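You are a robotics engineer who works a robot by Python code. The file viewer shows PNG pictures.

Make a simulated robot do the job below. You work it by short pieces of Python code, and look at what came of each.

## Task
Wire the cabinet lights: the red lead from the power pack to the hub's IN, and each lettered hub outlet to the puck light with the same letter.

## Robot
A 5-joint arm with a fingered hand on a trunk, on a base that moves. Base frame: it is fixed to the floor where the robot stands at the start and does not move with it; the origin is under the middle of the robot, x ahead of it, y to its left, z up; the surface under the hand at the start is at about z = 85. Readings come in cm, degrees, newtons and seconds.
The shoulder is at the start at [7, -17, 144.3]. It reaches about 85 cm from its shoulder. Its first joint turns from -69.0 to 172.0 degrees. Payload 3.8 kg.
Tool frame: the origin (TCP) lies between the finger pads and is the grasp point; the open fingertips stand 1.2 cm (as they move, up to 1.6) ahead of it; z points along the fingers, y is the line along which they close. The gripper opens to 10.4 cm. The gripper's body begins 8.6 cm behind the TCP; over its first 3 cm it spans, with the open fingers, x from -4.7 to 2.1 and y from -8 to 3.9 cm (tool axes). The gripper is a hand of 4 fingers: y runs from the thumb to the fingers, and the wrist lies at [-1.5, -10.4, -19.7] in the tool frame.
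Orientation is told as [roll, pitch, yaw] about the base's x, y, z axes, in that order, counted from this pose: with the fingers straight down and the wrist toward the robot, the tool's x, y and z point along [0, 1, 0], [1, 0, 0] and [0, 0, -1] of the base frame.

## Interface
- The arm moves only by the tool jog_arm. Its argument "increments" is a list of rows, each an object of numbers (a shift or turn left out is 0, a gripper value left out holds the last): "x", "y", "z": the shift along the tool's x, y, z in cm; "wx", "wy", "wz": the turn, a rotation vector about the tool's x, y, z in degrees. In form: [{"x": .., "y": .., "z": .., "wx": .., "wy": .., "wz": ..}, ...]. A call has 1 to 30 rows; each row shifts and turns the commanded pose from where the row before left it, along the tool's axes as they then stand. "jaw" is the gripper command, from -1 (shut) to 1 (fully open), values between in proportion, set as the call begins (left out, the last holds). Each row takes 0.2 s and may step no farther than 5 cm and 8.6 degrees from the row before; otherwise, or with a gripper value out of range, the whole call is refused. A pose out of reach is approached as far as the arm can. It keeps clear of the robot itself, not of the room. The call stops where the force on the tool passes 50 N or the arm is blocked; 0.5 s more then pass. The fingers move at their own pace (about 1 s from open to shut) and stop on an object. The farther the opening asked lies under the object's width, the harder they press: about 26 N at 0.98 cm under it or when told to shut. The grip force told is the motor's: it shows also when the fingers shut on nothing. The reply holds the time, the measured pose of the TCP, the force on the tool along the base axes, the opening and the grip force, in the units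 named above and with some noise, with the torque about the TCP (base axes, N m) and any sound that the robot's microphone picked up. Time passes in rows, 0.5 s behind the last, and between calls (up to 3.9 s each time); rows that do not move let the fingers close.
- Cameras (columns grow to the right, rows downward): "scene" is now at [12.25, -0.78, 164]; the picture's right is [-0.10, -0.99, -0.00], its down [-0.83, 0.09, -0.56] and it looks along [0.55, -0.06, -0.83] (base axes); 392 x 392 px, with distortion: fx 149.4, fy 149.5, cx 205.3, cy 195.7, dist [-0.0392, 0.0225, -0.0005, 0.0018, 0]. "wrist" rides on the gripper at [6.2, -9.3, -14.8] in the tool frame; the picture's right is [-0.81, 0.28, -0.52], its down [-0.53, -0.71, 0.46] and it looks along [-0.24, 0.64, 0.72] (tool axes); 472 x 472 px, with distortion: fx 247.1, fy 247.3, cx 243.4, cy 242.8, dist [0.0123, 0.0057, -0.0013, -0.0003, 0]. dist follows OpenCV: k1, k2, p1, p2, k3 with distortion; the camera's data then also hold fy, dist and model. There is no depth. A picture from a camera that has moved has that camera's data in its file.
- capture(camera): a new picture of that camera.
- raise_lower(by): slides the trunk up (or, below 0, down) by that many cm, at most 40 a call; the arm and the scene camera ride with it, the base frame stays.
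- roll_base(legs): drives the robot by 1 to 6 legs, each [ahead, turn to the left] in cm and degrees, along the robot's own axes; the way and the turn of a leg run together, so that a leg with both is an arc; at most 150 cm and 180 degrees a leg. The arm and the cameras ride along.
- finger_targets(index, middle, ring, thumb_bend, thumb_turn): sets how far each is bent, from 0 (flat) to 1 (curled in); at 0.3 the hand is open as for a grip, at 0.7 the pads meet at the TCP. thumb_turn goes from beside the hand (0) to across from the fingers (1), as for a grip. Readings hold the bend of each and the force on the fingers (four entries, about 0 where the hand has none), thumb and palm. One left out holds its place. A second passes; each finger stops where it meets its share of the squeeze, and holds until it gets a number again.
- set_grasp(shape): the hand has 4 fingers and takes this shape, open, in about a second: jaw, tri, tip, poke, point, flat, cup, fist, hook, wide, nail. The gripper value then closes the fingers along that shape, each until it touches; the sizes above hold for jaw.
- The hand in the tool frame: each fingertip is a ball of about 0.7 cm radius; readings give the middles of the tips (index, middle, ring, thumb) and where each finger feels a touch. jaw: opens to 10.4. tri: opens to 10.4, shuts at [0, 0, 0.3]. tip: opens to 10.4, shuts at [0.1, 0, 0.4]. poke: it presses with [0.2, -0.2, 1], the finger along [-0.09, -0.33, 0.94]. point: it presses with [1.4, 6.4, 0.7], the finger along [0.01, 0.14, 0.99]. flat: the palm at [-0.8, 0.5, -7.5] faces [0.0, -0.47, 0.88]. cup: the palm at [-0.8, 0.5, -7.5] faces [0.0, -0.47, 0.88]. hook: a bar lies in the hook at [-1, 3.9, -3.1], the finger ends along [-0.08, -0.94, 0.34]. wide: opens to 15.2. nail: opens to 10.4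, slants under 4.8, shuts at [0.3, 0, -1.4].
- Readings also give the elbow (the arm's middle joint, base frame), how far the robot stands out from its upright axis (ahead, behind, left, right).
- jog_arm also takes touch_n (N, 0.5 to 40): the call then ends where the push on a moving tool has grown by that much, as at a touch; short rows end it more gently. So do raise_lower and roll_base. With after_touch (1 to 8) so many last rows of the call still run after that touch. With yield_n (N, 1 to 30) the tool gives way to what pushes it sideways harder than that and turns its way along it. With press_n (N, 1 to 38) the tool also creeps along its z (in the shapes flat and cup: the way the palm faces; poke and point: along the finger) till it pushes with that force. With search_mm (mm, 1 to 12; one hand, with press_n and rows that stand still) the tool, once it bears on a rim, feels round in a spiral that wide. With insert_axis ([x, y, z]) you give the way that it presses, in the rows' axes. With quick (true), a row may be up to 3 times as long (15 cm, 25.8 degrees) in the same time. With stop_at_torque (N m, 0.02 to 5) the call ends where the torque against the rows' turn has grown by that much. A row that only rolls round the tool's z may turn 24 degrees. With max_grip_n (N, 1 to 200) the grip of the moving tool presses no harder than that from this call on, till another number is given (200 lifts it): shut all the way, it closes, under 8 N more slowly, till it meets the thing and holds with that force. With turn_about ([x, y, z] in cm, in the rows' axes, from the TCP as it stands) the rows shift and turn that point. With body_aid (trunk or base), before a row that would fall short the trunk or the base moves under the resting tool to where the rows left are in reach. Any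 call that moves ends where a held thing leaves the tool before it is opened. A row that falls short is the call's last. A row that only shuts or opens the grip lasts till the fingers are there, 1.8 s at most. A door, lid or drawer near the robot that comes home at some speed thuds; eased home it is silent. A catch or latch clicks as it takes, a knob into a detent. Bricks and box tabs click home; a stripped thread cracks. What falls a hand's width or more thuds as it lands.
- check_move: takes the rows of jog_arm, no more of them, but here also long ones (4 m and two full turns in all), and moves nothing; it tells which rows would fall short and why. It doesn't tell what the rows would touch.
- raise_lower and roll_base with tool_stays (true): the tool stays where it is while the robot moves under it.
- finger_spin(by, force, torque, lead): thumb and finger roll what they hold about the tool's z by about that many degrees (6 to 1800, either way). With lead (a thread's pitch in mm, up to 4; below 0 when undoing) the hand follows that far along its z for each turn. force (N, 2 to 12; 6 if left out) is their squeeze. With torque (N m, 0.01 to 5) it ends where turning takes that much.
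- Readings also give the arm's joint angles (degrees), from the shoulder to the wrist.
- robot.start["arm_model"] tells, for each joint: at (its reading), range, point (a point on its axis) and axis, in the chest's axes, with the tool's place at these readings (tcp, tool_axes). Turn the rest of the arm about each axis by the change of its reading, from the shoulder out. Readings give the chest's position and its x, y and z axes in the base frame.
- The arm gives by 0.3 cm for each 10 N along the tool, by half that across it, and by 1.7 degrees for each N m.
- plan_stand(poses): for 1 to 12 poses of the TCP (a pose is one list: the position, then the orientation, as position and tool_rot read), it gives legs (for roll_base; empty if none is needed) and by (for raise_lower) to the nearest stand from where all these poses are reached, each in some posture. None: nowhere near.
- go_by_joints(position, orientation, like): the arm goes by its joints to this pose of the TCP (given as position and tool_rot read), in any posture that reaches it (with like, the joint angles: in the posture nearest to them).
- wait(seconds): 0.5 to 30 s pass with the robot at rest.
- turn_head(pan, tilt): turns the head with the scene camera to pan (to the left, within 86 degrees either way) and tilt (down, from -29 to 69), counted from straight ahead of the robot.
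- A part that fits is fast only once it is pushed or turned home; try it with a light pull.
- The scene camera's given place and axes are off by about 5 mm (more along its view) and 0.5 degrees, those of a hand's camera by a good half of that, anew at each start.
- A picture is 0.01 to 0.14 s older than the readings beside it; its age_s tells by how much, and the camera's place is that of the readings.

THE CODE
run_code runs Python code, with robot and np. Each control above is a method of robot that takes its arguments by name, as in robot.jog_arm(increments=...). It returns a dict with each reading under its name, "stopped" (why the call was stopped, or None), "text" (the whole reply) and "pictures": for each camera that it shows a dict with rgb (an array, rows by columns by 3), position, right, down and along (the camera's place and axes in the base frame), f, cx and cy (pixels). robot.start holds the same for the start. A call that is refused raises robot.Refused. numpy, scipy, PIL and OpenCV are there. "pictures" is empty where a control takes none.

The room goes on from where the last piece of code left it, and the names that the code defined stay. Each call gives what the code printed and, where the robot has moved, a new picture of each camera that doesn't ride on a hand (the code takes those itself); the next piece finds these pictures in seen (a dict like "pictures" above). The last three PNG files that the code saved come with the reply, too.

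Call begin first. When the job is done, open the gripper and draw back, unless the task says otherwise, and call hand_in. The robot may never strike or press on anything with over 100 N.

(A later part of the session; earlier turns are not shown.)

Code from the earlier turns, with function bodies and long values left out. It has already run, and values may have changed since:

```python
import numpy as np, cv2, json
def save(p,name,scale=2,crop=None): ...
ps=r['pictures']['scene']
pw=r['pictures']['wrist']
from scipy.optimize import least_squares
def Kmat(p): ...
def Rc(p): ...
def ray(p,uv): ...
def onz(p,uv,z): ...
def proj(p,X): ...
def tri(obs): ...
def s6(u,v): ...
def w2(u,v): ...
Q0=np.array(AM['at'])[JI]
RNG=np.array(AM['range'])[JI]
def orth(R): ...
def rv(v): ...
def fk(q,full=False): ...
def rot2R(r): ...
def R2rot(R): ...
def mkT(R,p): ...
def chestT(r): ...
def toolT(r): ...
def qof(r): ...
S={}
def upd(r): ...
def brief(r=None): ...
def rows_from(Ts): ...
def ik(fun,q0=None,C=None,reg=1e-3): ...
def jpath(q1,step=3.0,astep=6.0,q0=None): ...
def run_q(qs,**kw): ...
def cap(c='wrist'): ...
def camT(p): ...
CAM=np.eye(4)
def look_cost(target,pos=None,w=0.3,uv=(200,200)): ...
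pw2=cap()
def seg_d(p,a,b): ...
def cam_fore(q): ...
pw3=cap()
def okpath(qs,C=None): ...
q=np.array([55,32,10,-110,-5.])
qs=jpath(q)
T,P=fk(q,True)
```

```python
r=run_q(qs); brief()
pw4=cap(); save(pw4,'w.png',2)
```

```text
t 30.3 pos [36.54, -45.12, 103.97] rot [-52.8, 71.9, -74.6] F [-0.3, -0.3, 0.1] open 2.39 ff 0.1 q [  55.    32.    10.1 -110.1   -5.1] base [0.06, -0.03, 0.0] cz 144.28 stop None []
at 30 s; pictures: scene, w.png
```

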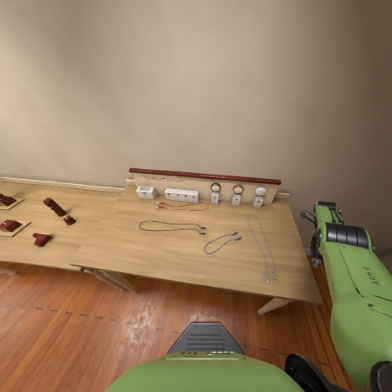

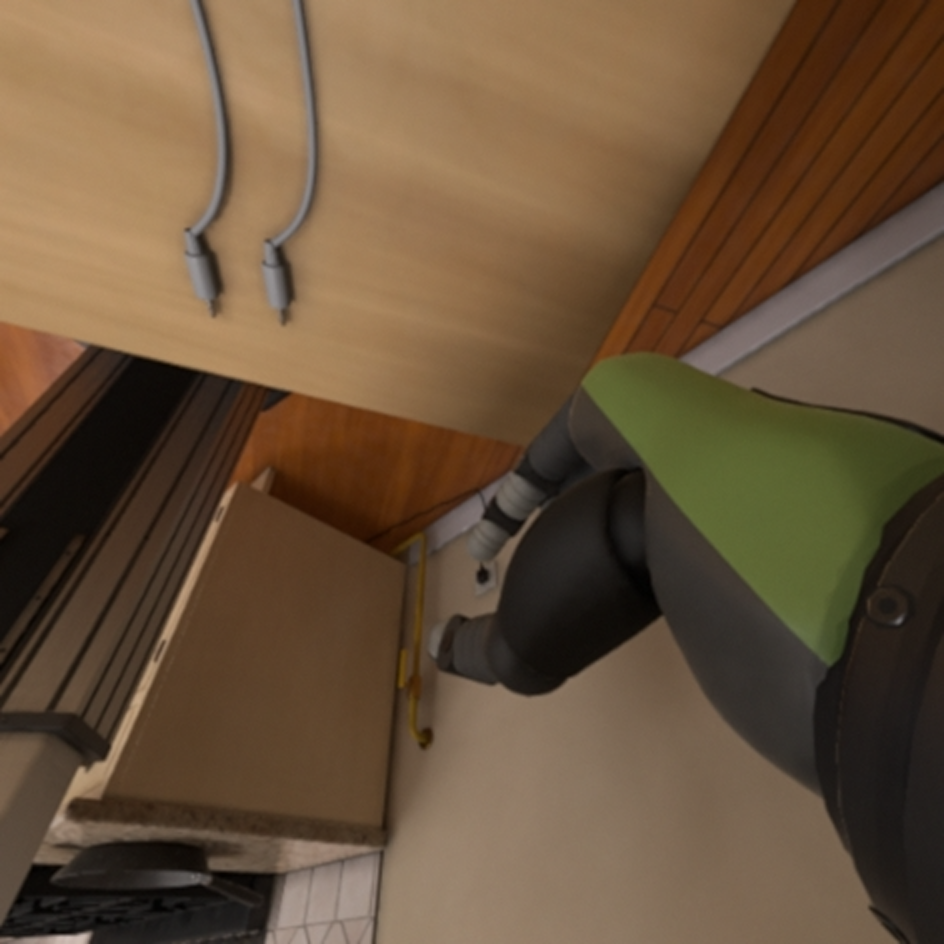

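```python
ps2=cap('scene')
q=np.array([48,32,6,-112,-18.])
qs=jpath(q); print(okpath(qs))
r=run_q(qs); brief()
pw5=cap(); save(pw5,'w.png',2)
save(ps2,'s.png',5,(110,155,330,315))
```

```text
(np.float64(7.626477533079529), np.float64(101.49965974505957), np.float64(109.33750403040997))
t 31.4 pos [29.01, -44.55, 101.49] rot [-116.0, 83.2, -130.2] F [-0.3, -0.9, 0.5] open 2.39 ff 0.0 q [  47.6   31.9    6.7 -112.5  -18. ] base [0.06, -0.03, 0.0] cz 144.28 stop None []
at 31 s; pictures: scene, w.png, s.png
```

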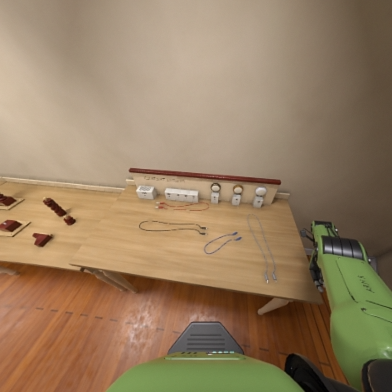

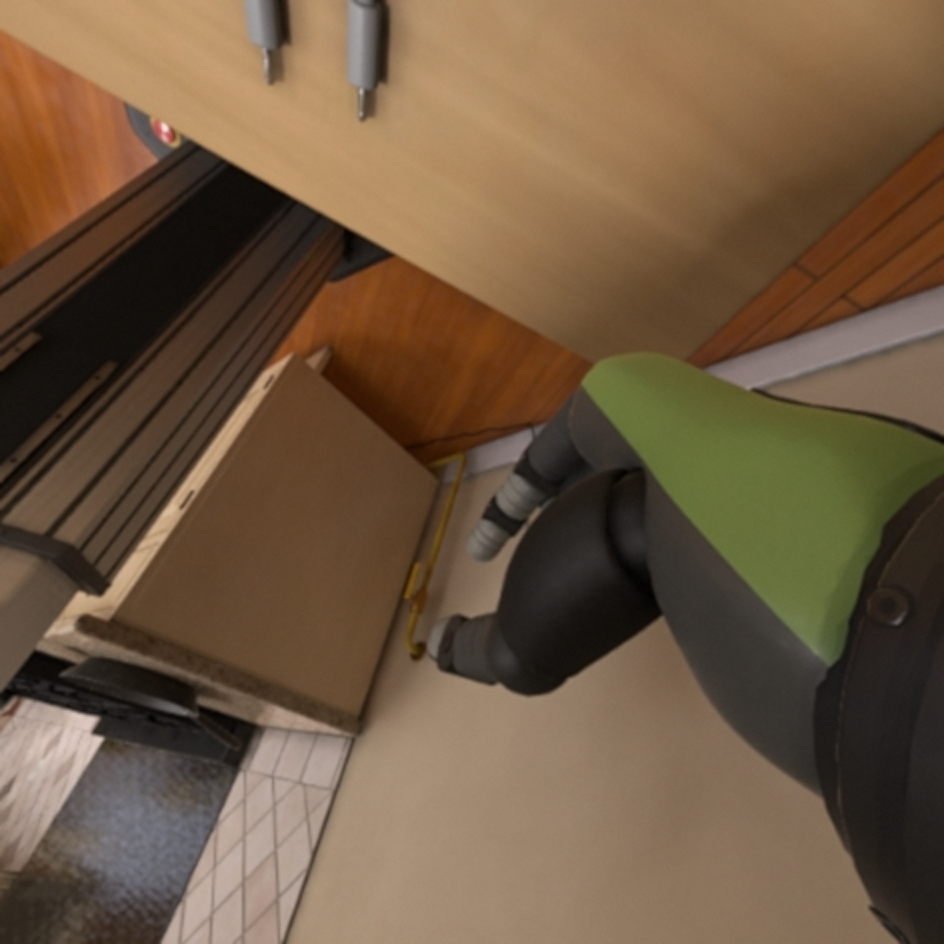

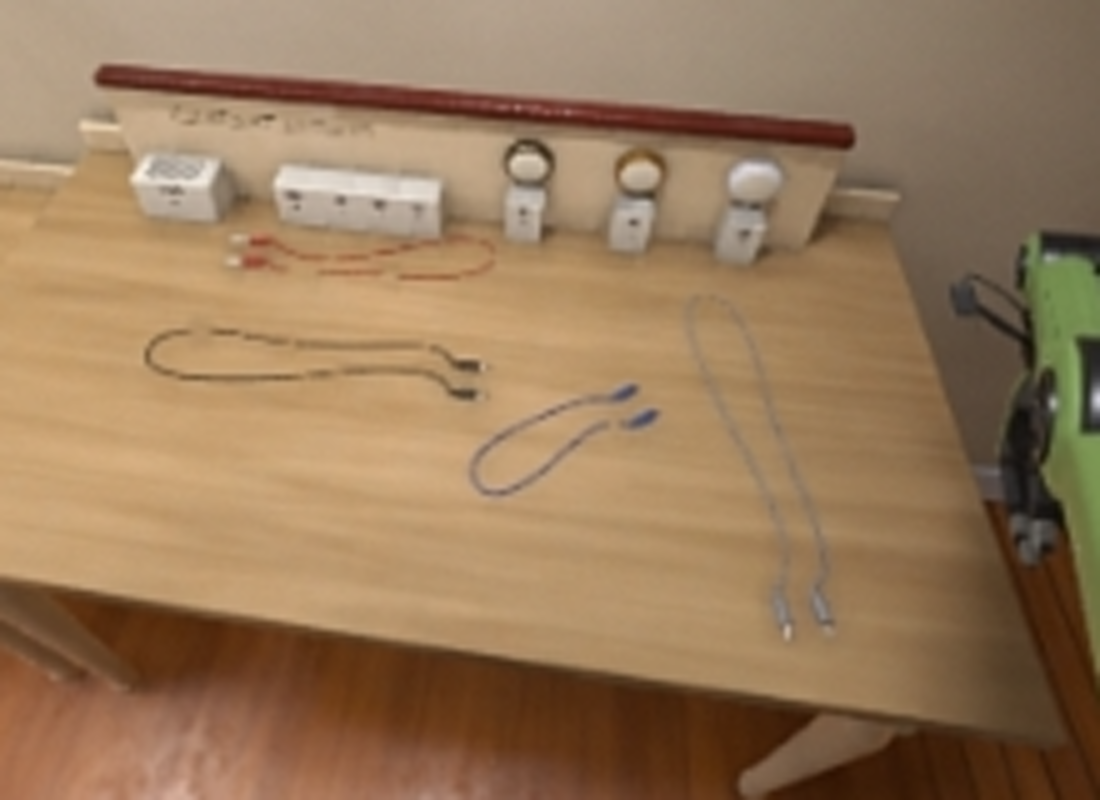

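```python
print('sleeve front corner',tri([(pw4,w2(77,715)),(pw5,w2(72,548))]))
print('sleeve back corner',tri([(pw4,w2(109,745)),(pw5,w2(109,582))]))
print('rail end R',tri([(pw4,w2(80,537)),(pw5,w2(110,365)),(pw3,w2(130,488))]))
print('rail end L',tri([(pw4,w2(5,532)),(pw5,w2(38,336)),(pw3,w2(76,429))]))
def ony(p,uv,y):
    o,d=ray(p,uv); return o+d*(y-o[1])/d[1]
for uv in [(0,268),(185,143),(0,490),(295,205),(50,535),(340,225),(105,575)]:
    o,d=ray(pw5,w2(*uv)); print(uv,o,d[:2]/np.linalg.norm(d[:2]),ony(pw5,w2(*uv),-8),ony(pw5,w2(*uv),8))
for uv in [(0,362),(250,315),(0,670),(335,448),(0,580),(310,410)]:
    o,d=ray(pw3,w2(*uv)); print(uv,o,d[:2]/np.linalg.norm(d[:2]))
def s5(u,v): return ((u+.5)/5-.5+110,(v+.5)/5-.5+155)
print('edge',[onz(pw4,w2(*a),85) for a in [(0,322),(520,445),(797,0)]],[onz(ps2,s5(*a),85) for a in [(0,578),(1062,742)]])
print('leg feet',onz(ps2,s5(745,795),0),onz(ps2,s5(130,688),0))
print('base front',onz(ps2,(205,321),20),onz(ps2,(205,321),30))
for n,pts in dict(black=[(455,365),(430,347),(300,343),(200,330),(155,342),(147,360),(175,377),(300,376),(420,370),(450,393)],blue=[(612,397),(560,405),(490,440),(472,470),(495,494),(540,475),(600,428),(628,424)],grey=[(779,592),(787,555),(760,470),(715,390),(688,320),(705,295),(740,320),(785,440),(826,560),(817,592)],red=[(272,241),(330,257),(400,252),(470,235),(494,255),(460,276),(350,273),(268,262)]).items():
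    P=np.array([onz(ps2,s5(*a),85.3) for a in pts]); print(n,np.linalg.norm(np.diff(P,axis=0),axis=1).sum())
print('rail',tri([(ps,s6(1000,113)),(ps2,s5(850,135))]), onz(ps2,s5(805,247),85),onz(ps2,s5(560,228),85))
```

```text
sleeve front corner (array([ -2.95, -14.27,  96.05]), [array([0.2, 0.4]), array([-0.3, -0.5])])
sleeve back corner (array([-16.32, -12.22,  94.76]), [array([0.2, 0.3]), array([-0.3, -0.4])])
rail end R (array([-4.35, -4.14, 75.55]), [array([-0.4,  0.9]), array([ 0.3, -0.8]), array([ 0.2, -0.1])])
rail end L (array([-5.05,  4.08, 74.94]), [array([-0.1,  0.2]), array([-0.1,  0.1]), array([ 0.3, -0.1])])
(0, 268) [ 45.37 -41.29 109.16] [-0.68  0.73] [14.47 -8.   83.8 ] [-0.38  8.   71.61]
(185, 143) [ 45.37 -41.29 109.16] [-0.68  0.73] [14.32 -8.   60.7 ] [-0.61  8.   37.41]
(0, 490) [ 45.37 -41.29 109.16] [-0.81  0.59] [-0.72 -8.   93.88] [-22.88   8.    86.54]
(295, 205) [ 45.37 -41.29 109.16] [-0.82  0.57] [-2.91 -8.   37.39] [-26.12   8.     2.89]
(50, 535) [ 45.37 -41.29 109.16] [-0.86  0.52] [-9.93 -8.   93.64] [-36.51   8.    86.18]
(340, 225) [ 45.37 -41.29 109.16] [-0.88  0.48] [-16.22  -8.    17.94] [-45.82   8.   -25.91]
(105, 575) [ 45.37 -41.29 109.16] [-0.9   0.43] [-23.61  -8.    92.48] [-56.77   8.    84.46]
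(0, 362) [ 53.07 -15.98 109.99] [-0.9   0.45]
(250, 315) [ 53.07 -15.98 109.99] [-0.9   0.44]
(0, 670) [ 53.07 -15.98 109.99] [-1.    0.05]
(335, 448) [ 53.07 -15.98 109.99] [-1.    0.06]
(0, 580) [ 53.07 -15.98 109.99] [-0.99  0.16]
(310, 410) [ 53.07 -15.98 109.99] [-0.98  0.18]
edge [array([ 31.4, -16.9,  85. ]), array([ 26.93, -50.21,  85.  ]), array([ 52.99, -55.81,  85.  ])] [array([39.65, 49.38, 85.  ]), array([ 26.07, -52.03,  85.  ])]
leg feet [ 31.56 -46.92   0.  ] [47.56 67.28  0.  ]
base front [24.91  0.37 20.  ] [24.12  0.35 30.  ]
black 83.65895992082073
blue 42.33088323596282
grey 79.83744246900321
red 68.71144915276906
rail (array([ 74.42, -39.35, 114.96]), [array([ 0.3, -0.2]), array([-0.3,  0.1])]) [ 85.37 -47.37  85.  ] [ 89.2  -12.09  85.  ]
at 31 s; pictures: none, as the robot has not moved
```

```python
qa=np.array([62,15,50,-60,0.])
qb=np.array([50,5,70,20,0.])
qc=np.array([48,0,70,75,100.])
for q0_,q1_ in [(S['q'],qa),(qa,qb),(qb,qc)]:
    qs=jpath(q1_,q0=q0_); T,P=fk(q1_,True); print(okpath(qs),'tcp',(S['C']@T)[:3,3],'cam',(S['C']@T@CAM)[:3,3],(S['C']@T@CAM)[:3,2],'wrist',P[3]+S['C'][:3,3], 'maxx',max((S['C']@fk(q))[0,3] for q in qs))
```

```text
(np.float64(7.606138306831437), np.float64(99.43926066647543), np.float64(109.28378491275595)) tcp [ 79.   -35.01 123.5 ] cam [ 68.16 -24.42 134.31] [ 0.73 -0.49 -0.49] wrist [ 64.1  -31.01 139.71] maxx 79.00142199987728
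(np.float64(9.42459376212403), np.float64(123.49590438472406), np.float64(134.31038753311003)) tcp [ 77.75 -19.78 150.98] cam [ 65.88 -13.23 138.21] [ 0.55 -0.24  0.8 ] wrist [ 60.79 -20.96 136.45] maxx 85.18287440331821
(np.float64(5.891154449063696), np.float64(150.97743255897348), np.float64(137.1181371726108)) tcp [ 53.61 -13.71 155.45] cam [ 51.59 -16.25 137.12] [ 0.03 -0.04  1.  ] wrist [ 60.61 -16.92 134.46] maxx 77.74811033635629
at 31 s; pictures: none, as the robot has not moved
```

```python
qa=np.array([35,15,75,-90,0.])
qb=np.array([10,0,110,-10,0.])
qc=np.array([20,-5,100,60,0.])
for q0_,q1_ in [(S['q'],qa),(qa,qb),(qb,qc)]:
    qs=jpath(q1_,q0=q0_); T,P=fk(q1_,True); print(okpath(qs),'tcp',(S['C']@T)[:3,3],'cam',(S['C']@T@CAM)[:3,3],(S['C']@T@CAM)[:3,2],'wrist',P[3]+S['C'][:3,3], 'maxx',max((S['C']@fk(q))[0,3] for q in qs))
run_q(jpath(qa)); run_q(jpath(qb)); brief()
upd(robot.turn_head(pan=-20,tilt=35)); p1=cap('scene')
save(p1,'s.png',4,(80,80,320,320))
```

```text
(np.float64(7.606138306831437), np.float64(97.99001341876593), np.float64(109.28378491275595)) tcp [ 59.71 -32.16 104.64] cam [ 56.39 -21.69 119.67] [ 0.35 -0.48 -0.8 ] wrist [ 55.67 -28.35 126.32] maxx 59.705367670704405
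(np.float64(9.290173277850254), np.float64(104.63633416591144), np.float64(118.56703936462952)) tcp [ 63.73 -15.41 127.18] cam [ 46.87  -8.97 122.59] [ 0.88 -0.24  0.4 ] wrist [ 41.82 -16.92 122.97] maxx 68.30306626102386
(np.float64(9.424593762124031), np.float64(127.17800824049928), np.float64(122.59066051172145)) tcp [ 50.87 -14.34 147.2 ] cam [ 49.21  -6.54 130.37] [-0.07 -0.33  0.94] wrist [ 47.36 -14.13 125.11] maxx 63.73331220859013
t 38.4 pos [63.58, -15.42, 127.14] rot [-0.4, -72.9, 0.2] F [-0.3, -0.7, 0.7] open 2.39 ff 0.2 q [  9.7  -0.3 110.7 -10.5  -0.4] base [0.06, -0.03, 0.0] cz 144.28 stop None []
at 40 s; pictures: scene, s.png
```

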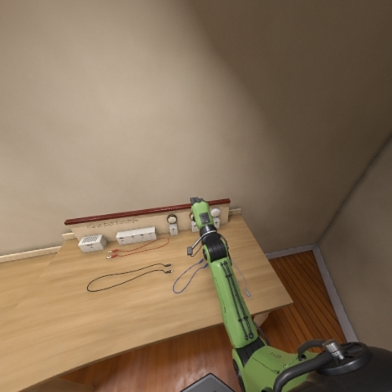

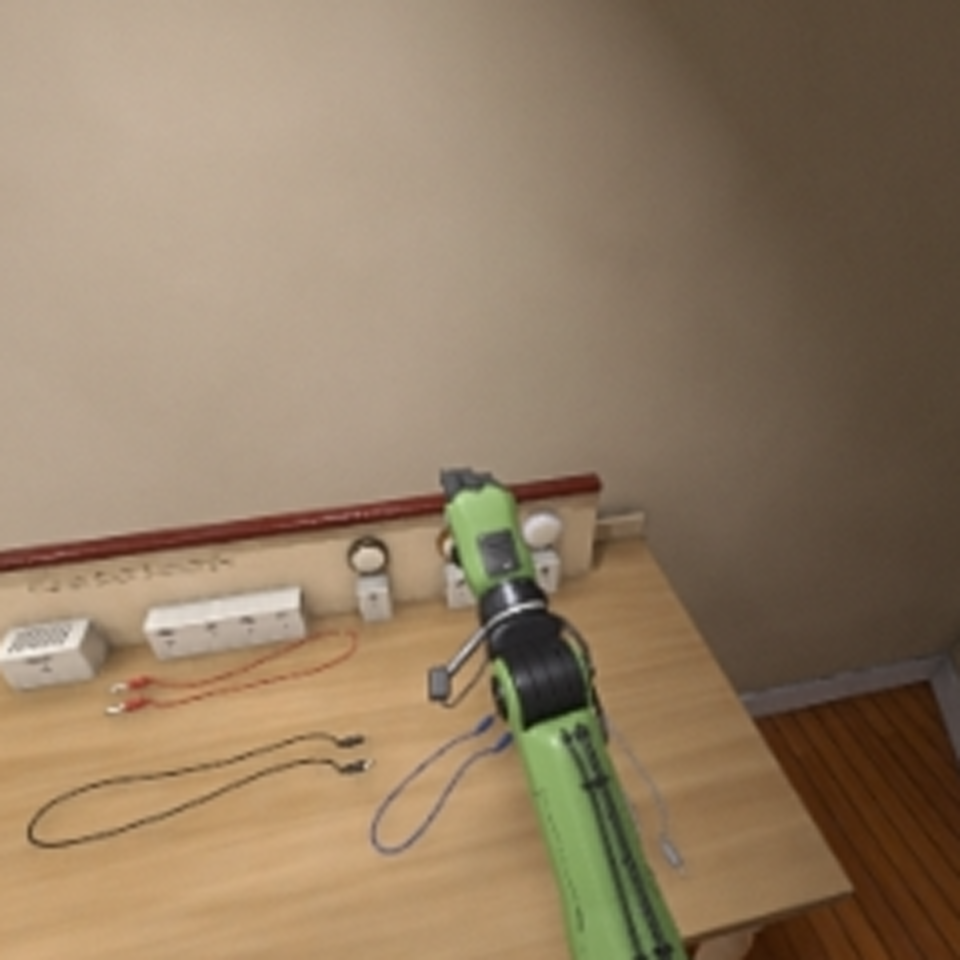

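```python
q=np.array([32,-10,112,35,0.]); T,P=fk(q,True); print((S['C']@T)[:3,3],P+S['C'][:3,3])
run_q(jpath(q)); upd(robot.turn_head(pan=-15,tilt=15))
upd(robot.jog_arm(increments=[{}],jaw=-0.72)); brief()
HV=[]
for q5 in [0,90,160,-80]:
    q[4]=q5; qs=jpath(q,astep=8); print(okpath(qs)); run_q(qs); HV.append((cap('scene'),S['T'].copy(),cap('wrist')))
def handview(p,T,sc=6,h=55):
    c=proj(p,(T@[0,0,-5,1])[:3]).astype(int); x0,y0=c[0]-h,c[1]-h
    im=cv2.resize(p['rgb'][y0:y0+2*h,x0:x0+2*h].copy(),None,fx=sc,fy=sc,interpolation=cv2.INTER_CUBIC)
    f=lambda X:tuple(((proj(p,(T@np.r_[X,1])[:3])-[x0,y0]+.5)*sc-.5).astype(int).tolist())
    for ax,col in zip(np.eye(3),[(255,0,0),(0,255,255),(0,0,255)]): cv2.line(im,f([0,0,0]),f(ax*3),col,1)
    return im
save(np.vstack([np.hstack([handview(p,T) for p,T,_ in HV[:2]]),np.hstack([handview(p,T) for p,T,_ in HV[2:]])]),'s.png',1)
save(np.vstack([np.hstack([w['rgb'] for p,T,w in HV[:2]]),np.hstack([w['rgb'] for p,T,w in HV[2:]])]),'w.png',1)
```

```text
[ 50.23 -13.78 160.56] [[  6.96  -9.99 144.29]
 [  6.96 -16.91 144.29]
 [ 27.2  -11.02 117.5 ]
 [ 46.32 -12.38 138.59]
 [ 46.45 -13.18 144.03]]
t 45.1 pos [51.99, -13.88, 158.78] rot [169.1, -42.2, -168.1] F [0.4, 0.5, -0.1] open 1.55 ff 0.1 q [ 30.1  -9.3 112.2  31.7   0. ] base [0.06, -0.03, 0.0] cz 144.32 stop None []
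(np.float64(9.424593762124037), np.float64(158.92734948222275), np.float64(142.81402632016568))
(np.float64(9.26878771243579), np.float64(160.7165688856895), np.float64(143.5899239204058))
(np.float64(9.255067197539312), np.float64(160.05961337089397), np.float64(141.88177036207298))
(np.float64(9.208815029453499), np.float64(159.77515978513816), np.float64(141.69213324198708))
at 59 s; pictures: scene, s.png, w.png
```

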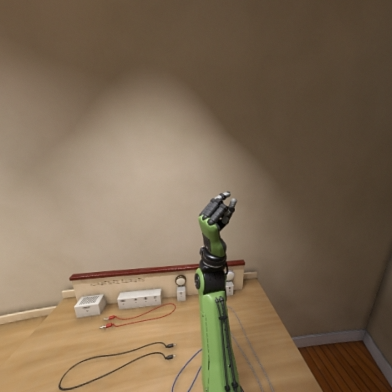

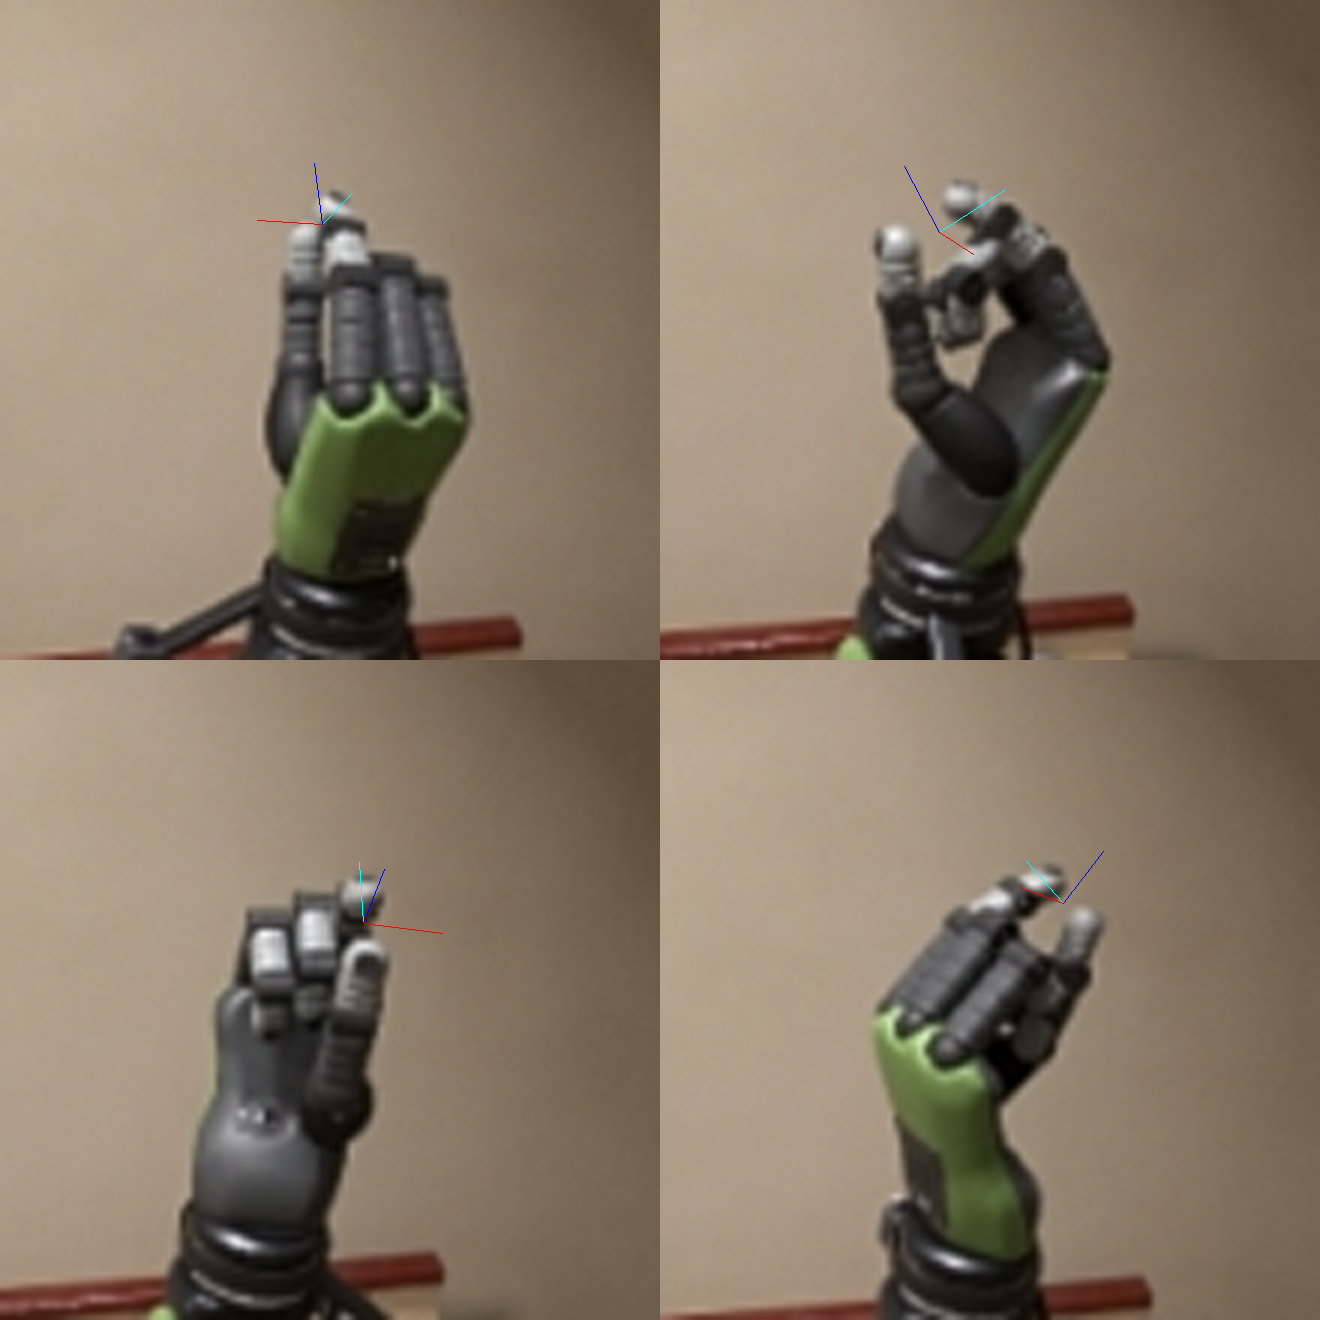

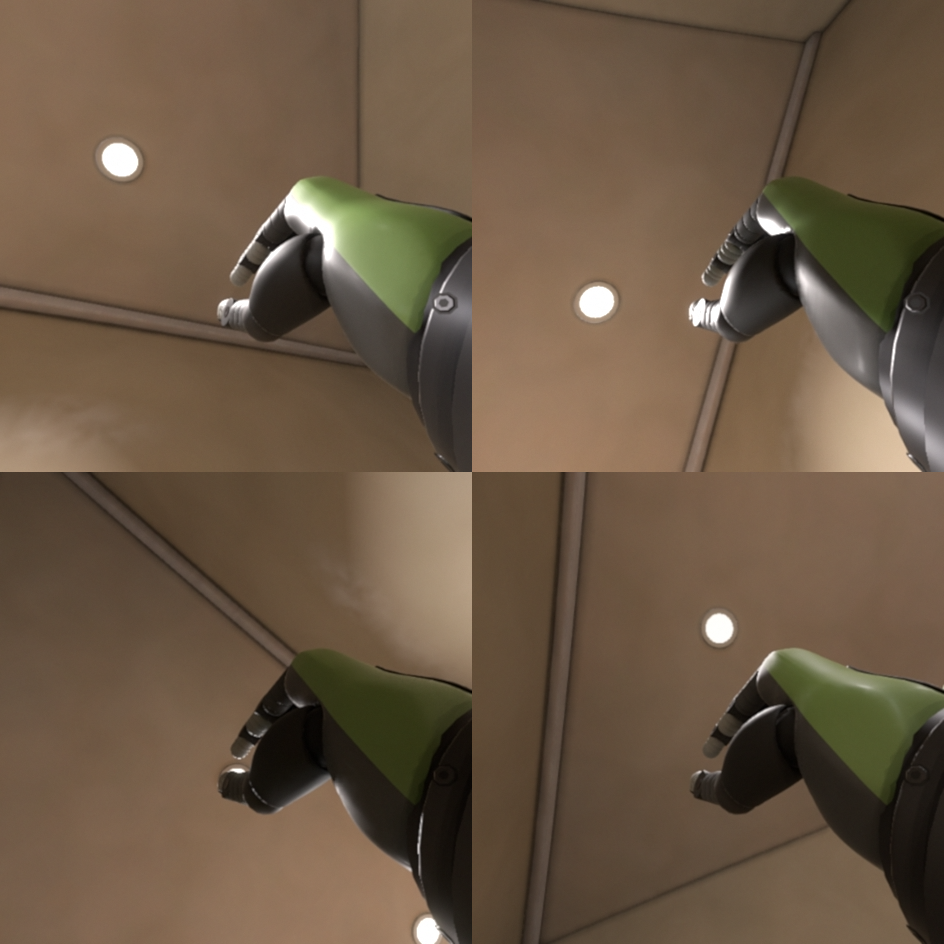

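```python
def hv(i,u,v):
    p,T,_=HV[i]; c=proj(p,(T@[0,0,-5,1])[:3]).astype(int); x0,y0=c[0]-55,c[1]-55
    u-=660*(i%2); v-=660*(i//2)
    Ti=np.linalg.inv(T); pp=dict(p); pp['position']=(Ti@np.r_[p['position'],1])[:3]
    for k in ['right','down','along']: pp[k]=Ti[:3,:3]@p[k]
    return pp,((u+.5)/6-.5+x0,(v+.5)/6-.5+y0)
for n,o in dict(idx_tip=[(1,962,200),(2,360,895),(3,1048,882)],th_tip=[(0,303,240),(1,897,245),(2,365,958),(3,1084,925)],mid_pip=[(0,393,270),(2,317,908),(3,978,930)],ring_pip=[(0,430,290),(2,269,925),(3,1022,962)],idx_pip=[(0,350,280),(1,1040,265)],idx_mcp=[(0,352,398),(1,1088,360)],ring_mcp=[(0,452,410),(3,950,1052)],mid_mcp=[(0,403,398),(3,907,1020)],th_ip=[(0,302,288),(1,900,295),(2,355,1025),(3,1068,975)],th_mcp=[(1,920,392),(2,342,1110)]).items():
    print(n,tri([hv(*a) for a in o]))
print(S['r']['text']); print(S['r'].keys())
```

```text
idx_tip (array([-0.09,  1.34,  0.28]), [array([0.4, 1.2]), array([ 0.2, -0.8]), array([ 0.7, -0.1])])
th_tip (array([ 0.  , -1.75,  0.22]), [array([ 0.5, -0.7]), array([0.3, 1.4]), array([0.3, 0.1]), array([ 0.3, -0.3])])
mid_pip (array([-0.96,  3.56, -3.63]), [array([-0.2,  0.7]), array([-0.1, -0.2]), array([ 0.2, -0.4])])
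ring_pip (array([-3.05,  2.51, -3.87]), [array([-0.6,  0.1]), array([-0.6, -0.3]), array([-0.2,  0. ])])
idx_pip (array([ 0.4 ,  2.78, -3.49]), [array([ 0.2, -0.6]), array([0. , 0.6])])
idx_mcp (array([ 0.93,  2.68, -8.12]), [array([ 0.3, -0.6]), array([0.1, 0.7])])
ring_mcp (array([-3.19,  2.63, -8.55]), [array([-0.2, -1.1]), array([-0.5,  1. ])])
mid_mcp (array([-0.72,  3.34, -8.38]), [array([-0. , -0.3]), array([-0.1,  0.3])])
th_ip (array([-0.02, -2.81, -1.8 ]), [array([ 0.1, -0.3]), array([-0.1,  2.8]), array([-0.3, -1.8]), array([ 0.6, -0.6])])
th_mcp (array([ 0.3 , -4.2 , -5.31]), [array([-1.1,  2.1]), array([-0.2, -2.4])])
t: 58.8
position: [49.24, -18.55, 159.83]
tool_rot: [178.8, -45.4, 106.1]
ft_force: [-1.5, 0.5, 1.1]
torque: [0.0, 0.03, -0.03]
opening: 1.47
finger_force: 0.1
shape: tip
bend: [0.64, 0.93, 0.95, 0.64, 1.0]
finger forces: [0.0, 0.1, 0.0, 0.0, 0.0, 0.0]
fingertips: [[0.02, 1.41, 0.45], [-0.9, -0.36, -4.7], [-2.47, -0.64, -5.47], [-0.05, -1.55, 0.31]]
joint angles: [31.8, -9.8, 0.0, 111.9, 0.0, 35.2, -79.8]
elbow: [27.06, -11.38, 117.32]
joints allow a turn about the tool's z of: [0.0, 0.0]
trunk travel left (down, up): [-89.5, 4.5]
robot x, y, heading: [0.06, -0.03, 0.0]
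stands out: [56.4, 27.2, 30.9, 30.9]
chest position: [-0.05, 0.02, 144.21]
chest axes: [[1.0, 0.0, -0.0001], [0.0, 1.0, 0.0001], [0.0001, -0.0001, 1.0]]
head pan, tilt: [-15.0, 15.0]
dict_keys(['stopped', 'text', 't', 'position', 'tool_rot', 'ft_force', 'torque', 'opening', 'finger_force', 'shape', 'bend', 'finger forces', 'fingertips', 'joint angles', 'elbow', "joints allow a turn about the tool's z of", 'trunk travel left (down, up)', 'robot x, y, heading', 'stands out', 'chest position', 'chest axes', 'head pan, tilt', 'pictures'])
at 59 s; pictures: none, as the robot has not moved
```

```python
STD={'t','position','tool_rot','ft_force','mean force','torque','opening','finger_force','shape','bend','finger forces','fingertips','joint angles','elbow',"joints allow a turn about the tool's z of",'trunk travel left (down, up)','robot x, y, heading','stands out','chest position','chest axes','head pan, tilt'}
def odd(r):
    for l in r['text'].split('\n'):
        if l.split(':')[0] not in STD: print('  >>',l)
def upd(r):
    S['r']=r; S['C']=chestT(r); S['T']=toolT(r); S['q']=qof(r); odd(r); return r
def q7(q): return [float(q[0]),float(q[1]),0.,float(q[2]),0.,float(q[3]),float(q[4])]
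def goq(q):
    T=S['C']@fk(q)
    r=upd(robot.go_by_joints(position=T[:3,3].tolist(),orientation=R2rot(T[:3,:3]).tolist(),like=q7(q)))
    return r
run_q(jpath(np.array([15,0,115,-20,-10.]),astep=8)); brief()
goq(np.array([12,0,120,-90,0.])); brief()
upd(robot.turn_head(pan=0,tilt=50))
upd(robot.roll_base(legs=[[0,-7.6],[10,0]])); brief()
```

```text
t 61.7 pos [64.26, -16.19, 132.34] rot [-29.8, -70.8, 25.1] F [-1.1, 0.3, -0.1] open 1.47 ff 0.1 q [ 15.1   0.2 115.1 -20.3  -9.8] base [0.06, -0.03, 0.0] cz 144.21 stop None []
t 63.9 pos [51.97, -15.48, 109.65] rot [0.1, -5.0, -0.3] F [-0.6, 0.6, -0.7] open 1.47 ff 0.0 q [ 11.8   0.  120.1 -89.8   0.2] base [0.06, -0.03, 0.0] cz 144.21 stop None []
t 67.7 pos [59.37, -23.52, 109.78] rot [0.1, -5.0, -7.8] F [-0.2, -0.3, 0.0] open 1.47 ff 0.0 q [ 11.9   0.  120.  -89.9   0.1] base [9.69, -1.79, -7.6] cz 144.29 stop None []
at 68 s; pictures: scene
```

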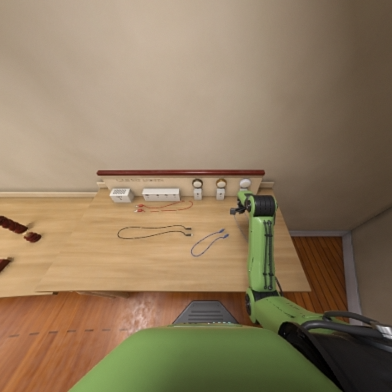

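```python
TH=-7.63; A=rv([0,0,TH]); AW=mkT(A,[0,0,0]); WI=np.linalg.inv(AW)
def tb(p): return np.array(p,float)@A      # base -> table frame
def bs(p): return np.array(p,float)@A.T    # table -> base
HS=np.array([[0,1.3,.35,.72],[.2,2.4,-1.3,.85],[.4,3,-3.5,.95],[.65,2.9,-5.8,1.0],[.9,2.8,-8.1,1.3],
 [-1,3.3,-3.6,1.0],[-.9,.6,-3.1,.9],[-.9,3.2,-8.4,1.3],[-3,2.5,-3.8,1.0],[-2.6,.1,-3.7,.9],[-3.1,2.5,-6.1,1.0],[-3.2,2.6,-8.5,1.4],
 [0,-1.4,.3,.72],[0,-2.8,-1.8,.9],[.3,-4.2,-5.3,1.3],[.7,-2.5,-9,1.8],[-1.3,0,-10,3.3],[-1.4,-3.5,-12.5,3.3],[-1.5,-7,-15.5,3.8],[-1.5,-10.4,-19.7,5.0],[6.44,-9.3,-15.2,2.2]])
def spheres(q,C):
    T,P=fk(q,True); M=WI@C; Tw=M@T; Pw=P@M[:3,:3].T+M[:3,3]
    H=HS[:,:3]@Tw[:3,:3].T+Tw[:3,3]
    arm=[Pw[2]+(Pw[3]-Pw[2])*s for s in (0,.25,.5,.75)]+[Pw[1]+(Pw[2]-Pw[1])*s for s in (.5,.75)]
    return np.vstack([H,arm]),np.r_[HS[:,3],6,5,4.5,4.5,5.5,5.5]
def boxd(P,lo,hi):
    d=np.maximum(np.array(lo)-P,P-np.array(hi)); return np.linalg.norm(np.maximum(d,0),axis=1)+np.minimum(d.max(axis=1),0)
OBS={'table':([33.3,-47,75],[97,200,85]),'board':([84,-40,85],[97,66,116]),'wall':([95,-200,0],[200,200,300])}
def clear(q,C=None,detail=False,skip=()):
    P,R=spheres(q,S['C'] if C is None else C); out={}
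    for n,(lo,hi) in OBS.items():
        d=boxd(P,lo,hi)-R
        for i in skip: d[i]=99
        out[n]=(round(float(d.min()),2),int(d.argmin()))
    return out if detail else min(v[0] for v in out.values())
def pathclear(qs,C=None,skip=()): return min(clear(q,C,skip=skip) for q in qs), round(float(min(cam_fore(q) for q in qs)),1)
def viewpose(target_t,campos_t,q5,uv=(170,190),q0=None):
    tg=bs(target_t); cp=bs(campos_t); f=look_cost(tg,cp,0.5,uv)
    q0=np.array(S['q'] if q0 is None else q0,float).copy(); q0[4]=q5
    def res(x):
        q=np.r_[x,q5]; return np.r_[f(S['C']@fk(q))*[.3,.3,.3,1,1,1],3*max(0,6-clear(q)),3*max(0,7.5-cam_fore(q))]
    s=least_squares(res,np.clip(q0[:4],RNG[:4,0]+2.1,RNG[:4,1]-2.1),bounds=(RNG[:4,0]+2,RNG[:4,1]-2)); return np.r_[s.x,q5]
VP=[]
for tg,cp,q5 in [([85,-3,90],[60,-5,108],0),([85,-3,90],[62,5,103],30),([85,0,90],[60,0,110],70),([85,-10,90],[60,-25,108],110),([85,-15,90],[60,-32,105],60),([85,-15,90],[60,-25,105],0),([85,-10,90],[62,-18,104],-45),([85,0,90],[60,-8,103],-90),([85,5,90],[60,2,103],-130)]:
    q=viewpose(tg,cp,q5); Cw=S['C']@fk(q)@CAM; VP.append(q)
    print(q,tb(Cw[:3,3]),proj(dict(pw,position=Cw[:3,3],right=Cw[:3,0],down=Cw[:3,1],along=Cw[:3,2]),bs(tg)),clear(q,detail=True),round(cam_fore(q),1))
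prev=S['q']
for q in VP: print(pathclear(jpath(q,q0=prev))); prev=q
```

```text
[ 16.89  -3.09  77.67 -46.01   0.  ] [ 60.07  -6.46 107.88] [177.88 194.7 ] {'table': (8.68, 12), 'board': (8.21, 5), 'wall': (19.21, 5)} 9.4
[ 13.02  -7.76  71.71 -37.69  30.  ] [ 59.95  -2.61 106.3 ] [210.89 182.29] {'table': (4.64, 12), 'board': (11.15, 2), 'wall': (22.15, 2)} 9.4
[  7.07 -14.1   78.69 -41.48  70.  ] [ 59.87  -2.21 109.77] [180.61 181.24] {'table': (5.99, 8), 'board': (14.67, 1), 'wall': (25.67, 1)} 9.4
[  3.74  -4.09  84.56 -40.7  110.  ] [ 59.27 -15.08 109.83] [153.86 249.01] {'table': (5.95, 8), 'board': (14.29, 0), 'wall': (25.29, 0)} 9.4
[  4.33  12.2   77.12 -27.38  60.  ] [ 57.23 -20.14 105.31] [ 83.93 220.59] {'table': (4.65, 12), 'board': (14.38, 1), 'wall': (25.38, 1)} 9.4
[ 13.41  11.4   76.8  -32.89   0.  ] [ 58.96 -18.69 104.3 ] [131.43 164.18] {'table': (8.71, 12), 'board': (8.71, 5), 'wall': (19.71, 5)} 9.4
[ 21.98   2.22  74.8  -43.31 -45.  ] [ 60.43 -14.84 105.82] [185.98 171.55] {'table': (12.45, 12), 'board': (4.72, 8), 'wall': (15.72, 8)} 9.4
[ 18.94 -12.18  78.7  -39.   -90.  ] [ 58.83  -8.24 105.51] [190.97 202.12] {'table': (15.79, 0), 'board': (5.35, 0), 'wall': (16.35, 0)} 9.4
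[  19.11  -18.22   71.41  -29.35 -130.  ] [ 60.81  -6.95 104.65] [209.34 191.06] {'table': (15.47, 2), 'board': (4.25, 0), 'wall': (15.25, 0)} 9.4
(8.21, 9.3)
(4.64, 9.4)
(4.64, 9.4)
(5.68, 9.4)
(4.65, 9.4)
(4.65, 9.4)
(4.72, 9.4)
(4.72, 9.4)
(4.25, 9.4)
at 68 s; pictures: none, as the robot has not moved
```

```python
def snap():
    r=upd(robot.wait(seconds=0.6)); p=cap(); p['T']=S['T'].copy(); p['q']=S['q'].copy(); p['C']=S['C'].copy(); p['tips']=np.array(r['fingertips']); return p
def mv(q,**kw):
    qs=jpath(np.array(q,float),**kw); return run_q(qs)
CV=[]
for q in VP:
    goq(q); p=snap(); CV.append(p); print(S['q']-q,S['r']['ft_force'])
save(np.vstack([np.hstack([p['rgb'] for p in CV[i:i+3]]) for i in (0,3,6)]),'w.png',1)
```

```text
[-0.29 -0.01  0.63 -0.29 -0.2 ] [0.0, 0.9, -0.1]
[ 0.08  0.06 -0.11 -0.11  0.  ] [0.8, 0.4, -0.3]
Traceback (most recent call last):
  File "code20", line 8, in <module>
    goq(q); p=snap(); CV.append(p); print(S['q']-q,S['r']['ft_force'])
    ~~~^^^
  File "code18", line 11, in goq
    r=upd(robot.go_by_joints(position=T[:3,3].tolist(),orientation=R2rot(T[:3,:3]).tolist(),like=q7(q)))
          ~~~~~~~~~~~~~~~~~~^^^^^^^^^^^^^^^^^^^^^^^^^^^^^^^^^^^^^^^^^^^^^^^^^^^^^^^^^^^^^^^^^^^^^^^^^^^
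Refused: it found no way there; nothing moved
at 72 s; pictures: scene
```

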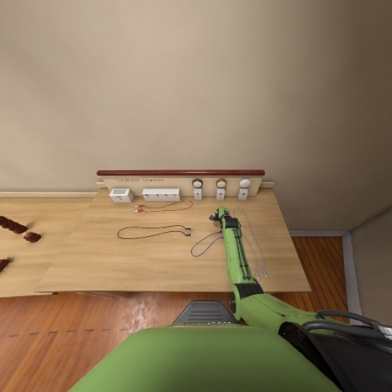

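```python
def chk(q1,q0=None,n=12):
    q0=S['q'] if q0 is None else q0
    Ts=[S['C']@fk(q0+(np.array(q1)-q0)*s) for s in np.linspace(0,1,n+1)]
    return robot.check_move(increments=rows_from(Ts))['text'].split('\n')[0]
print(chk(VP[2]))
for q1 in [-10,0,15,30,45,60]:
    for q2 in [-8,-14,-20]:
        print(q1,q2,chk(np.array([q1,q2,72,-38,30.]))[:170])
```

```text
would fall short: row 5, 6, 7, 8, 9, 10, 11, 12 (row 5: the arm would meet the robot's body; short by 0.5 cm and 3.0 degrees; no clear posture reaches the last pose from here; it does with the base -20.0 cm ahead and 0.0 to the left and the trunk moved by -30.0; with body_aid the robot looks for a place from which the rows are in reach)
-10 -8 every row is in reach
-10 -14 would fall short: row 5, 6, 7, 8, 9, 10, 11, 12 (row 5: the arm would meet the robot's body; short by 0.9 cm and 1.0 degrees; no clear posture reaches the last pose from 
-10 -20 would fall short: row 3, 4, 5, 6, 7, 8, 9, 10, 11, 12 (row 3: the arm would meet the robot's body; short by 2.2 cm and 2.0 degrees; no clear posture reaches the last pose
0 -8 every row is in reach
0 -14 would fall short: row 5, 6, 7, 8, 9, 10, 11, 12 (row 5: the arm would meet the robot's body; short by 0.9 cm and 1.0 degrees; no clear posture reaches the last pose from 
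0 -20 would fall short: row 3, 4, 5, 6, 7, 8, 9, 10, 11, 12 (row 3: the arm would meet the robot's body; short by 1.5 cm and 1.0 degrees; no clear posture reaches the last pose
15 -8 every row is in reach
15 -14 would fall short: row 5, 6, 7, 8, 9, 10, 11, 12 (row 5: the arm would meet the robot's body; short by 0.7 cm and 1.0 degrees; no clear posture reaches the last pose from 
15 -20 would fall short: row 3, 4, 5, 6, 7, 8, 9, 10, 11, 12 (row 3: the arm would meet the robot's body; short by 1.2 cm and 1.0 degrees; no clear posture reaches the last pose
30 -8 every row is in reach
30 -14 would fall short: row 5, 6, 7, 8, 9, 10, 11, 12 (row 5: the arm would meet the robot's body; short by 1.8 cm and 1.0 degrees; the last pose is in reach with the trunk mov
30 -20 would fall short: row 3, 4, 5, 6, 7, 8, 9, 10, 11, 12 (row 3: the arm would meet the robot's body; short by 2.2 cm and 2.0 degrees; the last pose is in reach with the tru
45 -8 every row is in reach
45 -14 every row is in reach
45 -20 would fall short: row 3, 4, 5, 6, 7, 8, 9, 10, 11, 12 (row 3: the arm would meet the robot's body; short by 3.7 cm and 3.0 degrees; the last pose is in reach with the tru
60 -8 every row is in reach
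60 -14 every row is in reach
60 -20 every row is in reach
at 72 s; pictures: scene
```

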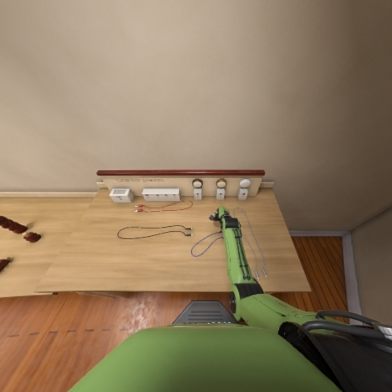

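```python
RNG[1,0]=-9.5
prev=S['q']
for q in VP[2:]:
    q[1]=max(q[1],-8)
    pc=pathclear(jpath(q)); 
    if pc[0]<3: print('skip',pc); continue
    goq(q); p=snap(); CV.append(p); print(pc,S['q']-q,S['r']['ft_force'])
save(np.vstack([np.hstack([p['rgb'] for p in CV[i:i+3]]) for i in (0,3,6)]),'w.png',1)
```

```text
(4.47, 9.4) [ 0.13  0.1  -0.19  0.08  0.1 ] [-0.4, -0.5, -0.5]
(4.77, 9.4) [ 0.16  0.09 -0.26  0.1   0.1 ] [-0.2, -0.5, -0.5]
(4.53, 9.4) [ 0.17  0.   -0.22  0.08 -0.1 ] [0.8, 0.5, 0.1]
(4.53, 9.4) [ 0.19  0.   -0.3  -0.01  0.  ] [0.0, 0.4, -0.3]
(4.56, 9.4) [ 0.12 -0.02 -0.1  -0.09  0.1 ] [0.7, 0.3, 0.5]
(4.5, 9.4) [ 0.06  0.1  -0.1  -0.    0.3 ] [0.6, -0.1, 0.3]
(3.44, 9.4) [ 0.09  0.1  -0.11 -0.05  0.1 ] [0.1, 0.3, 0.4]
at 88 s; pictures: scene, w.png
```

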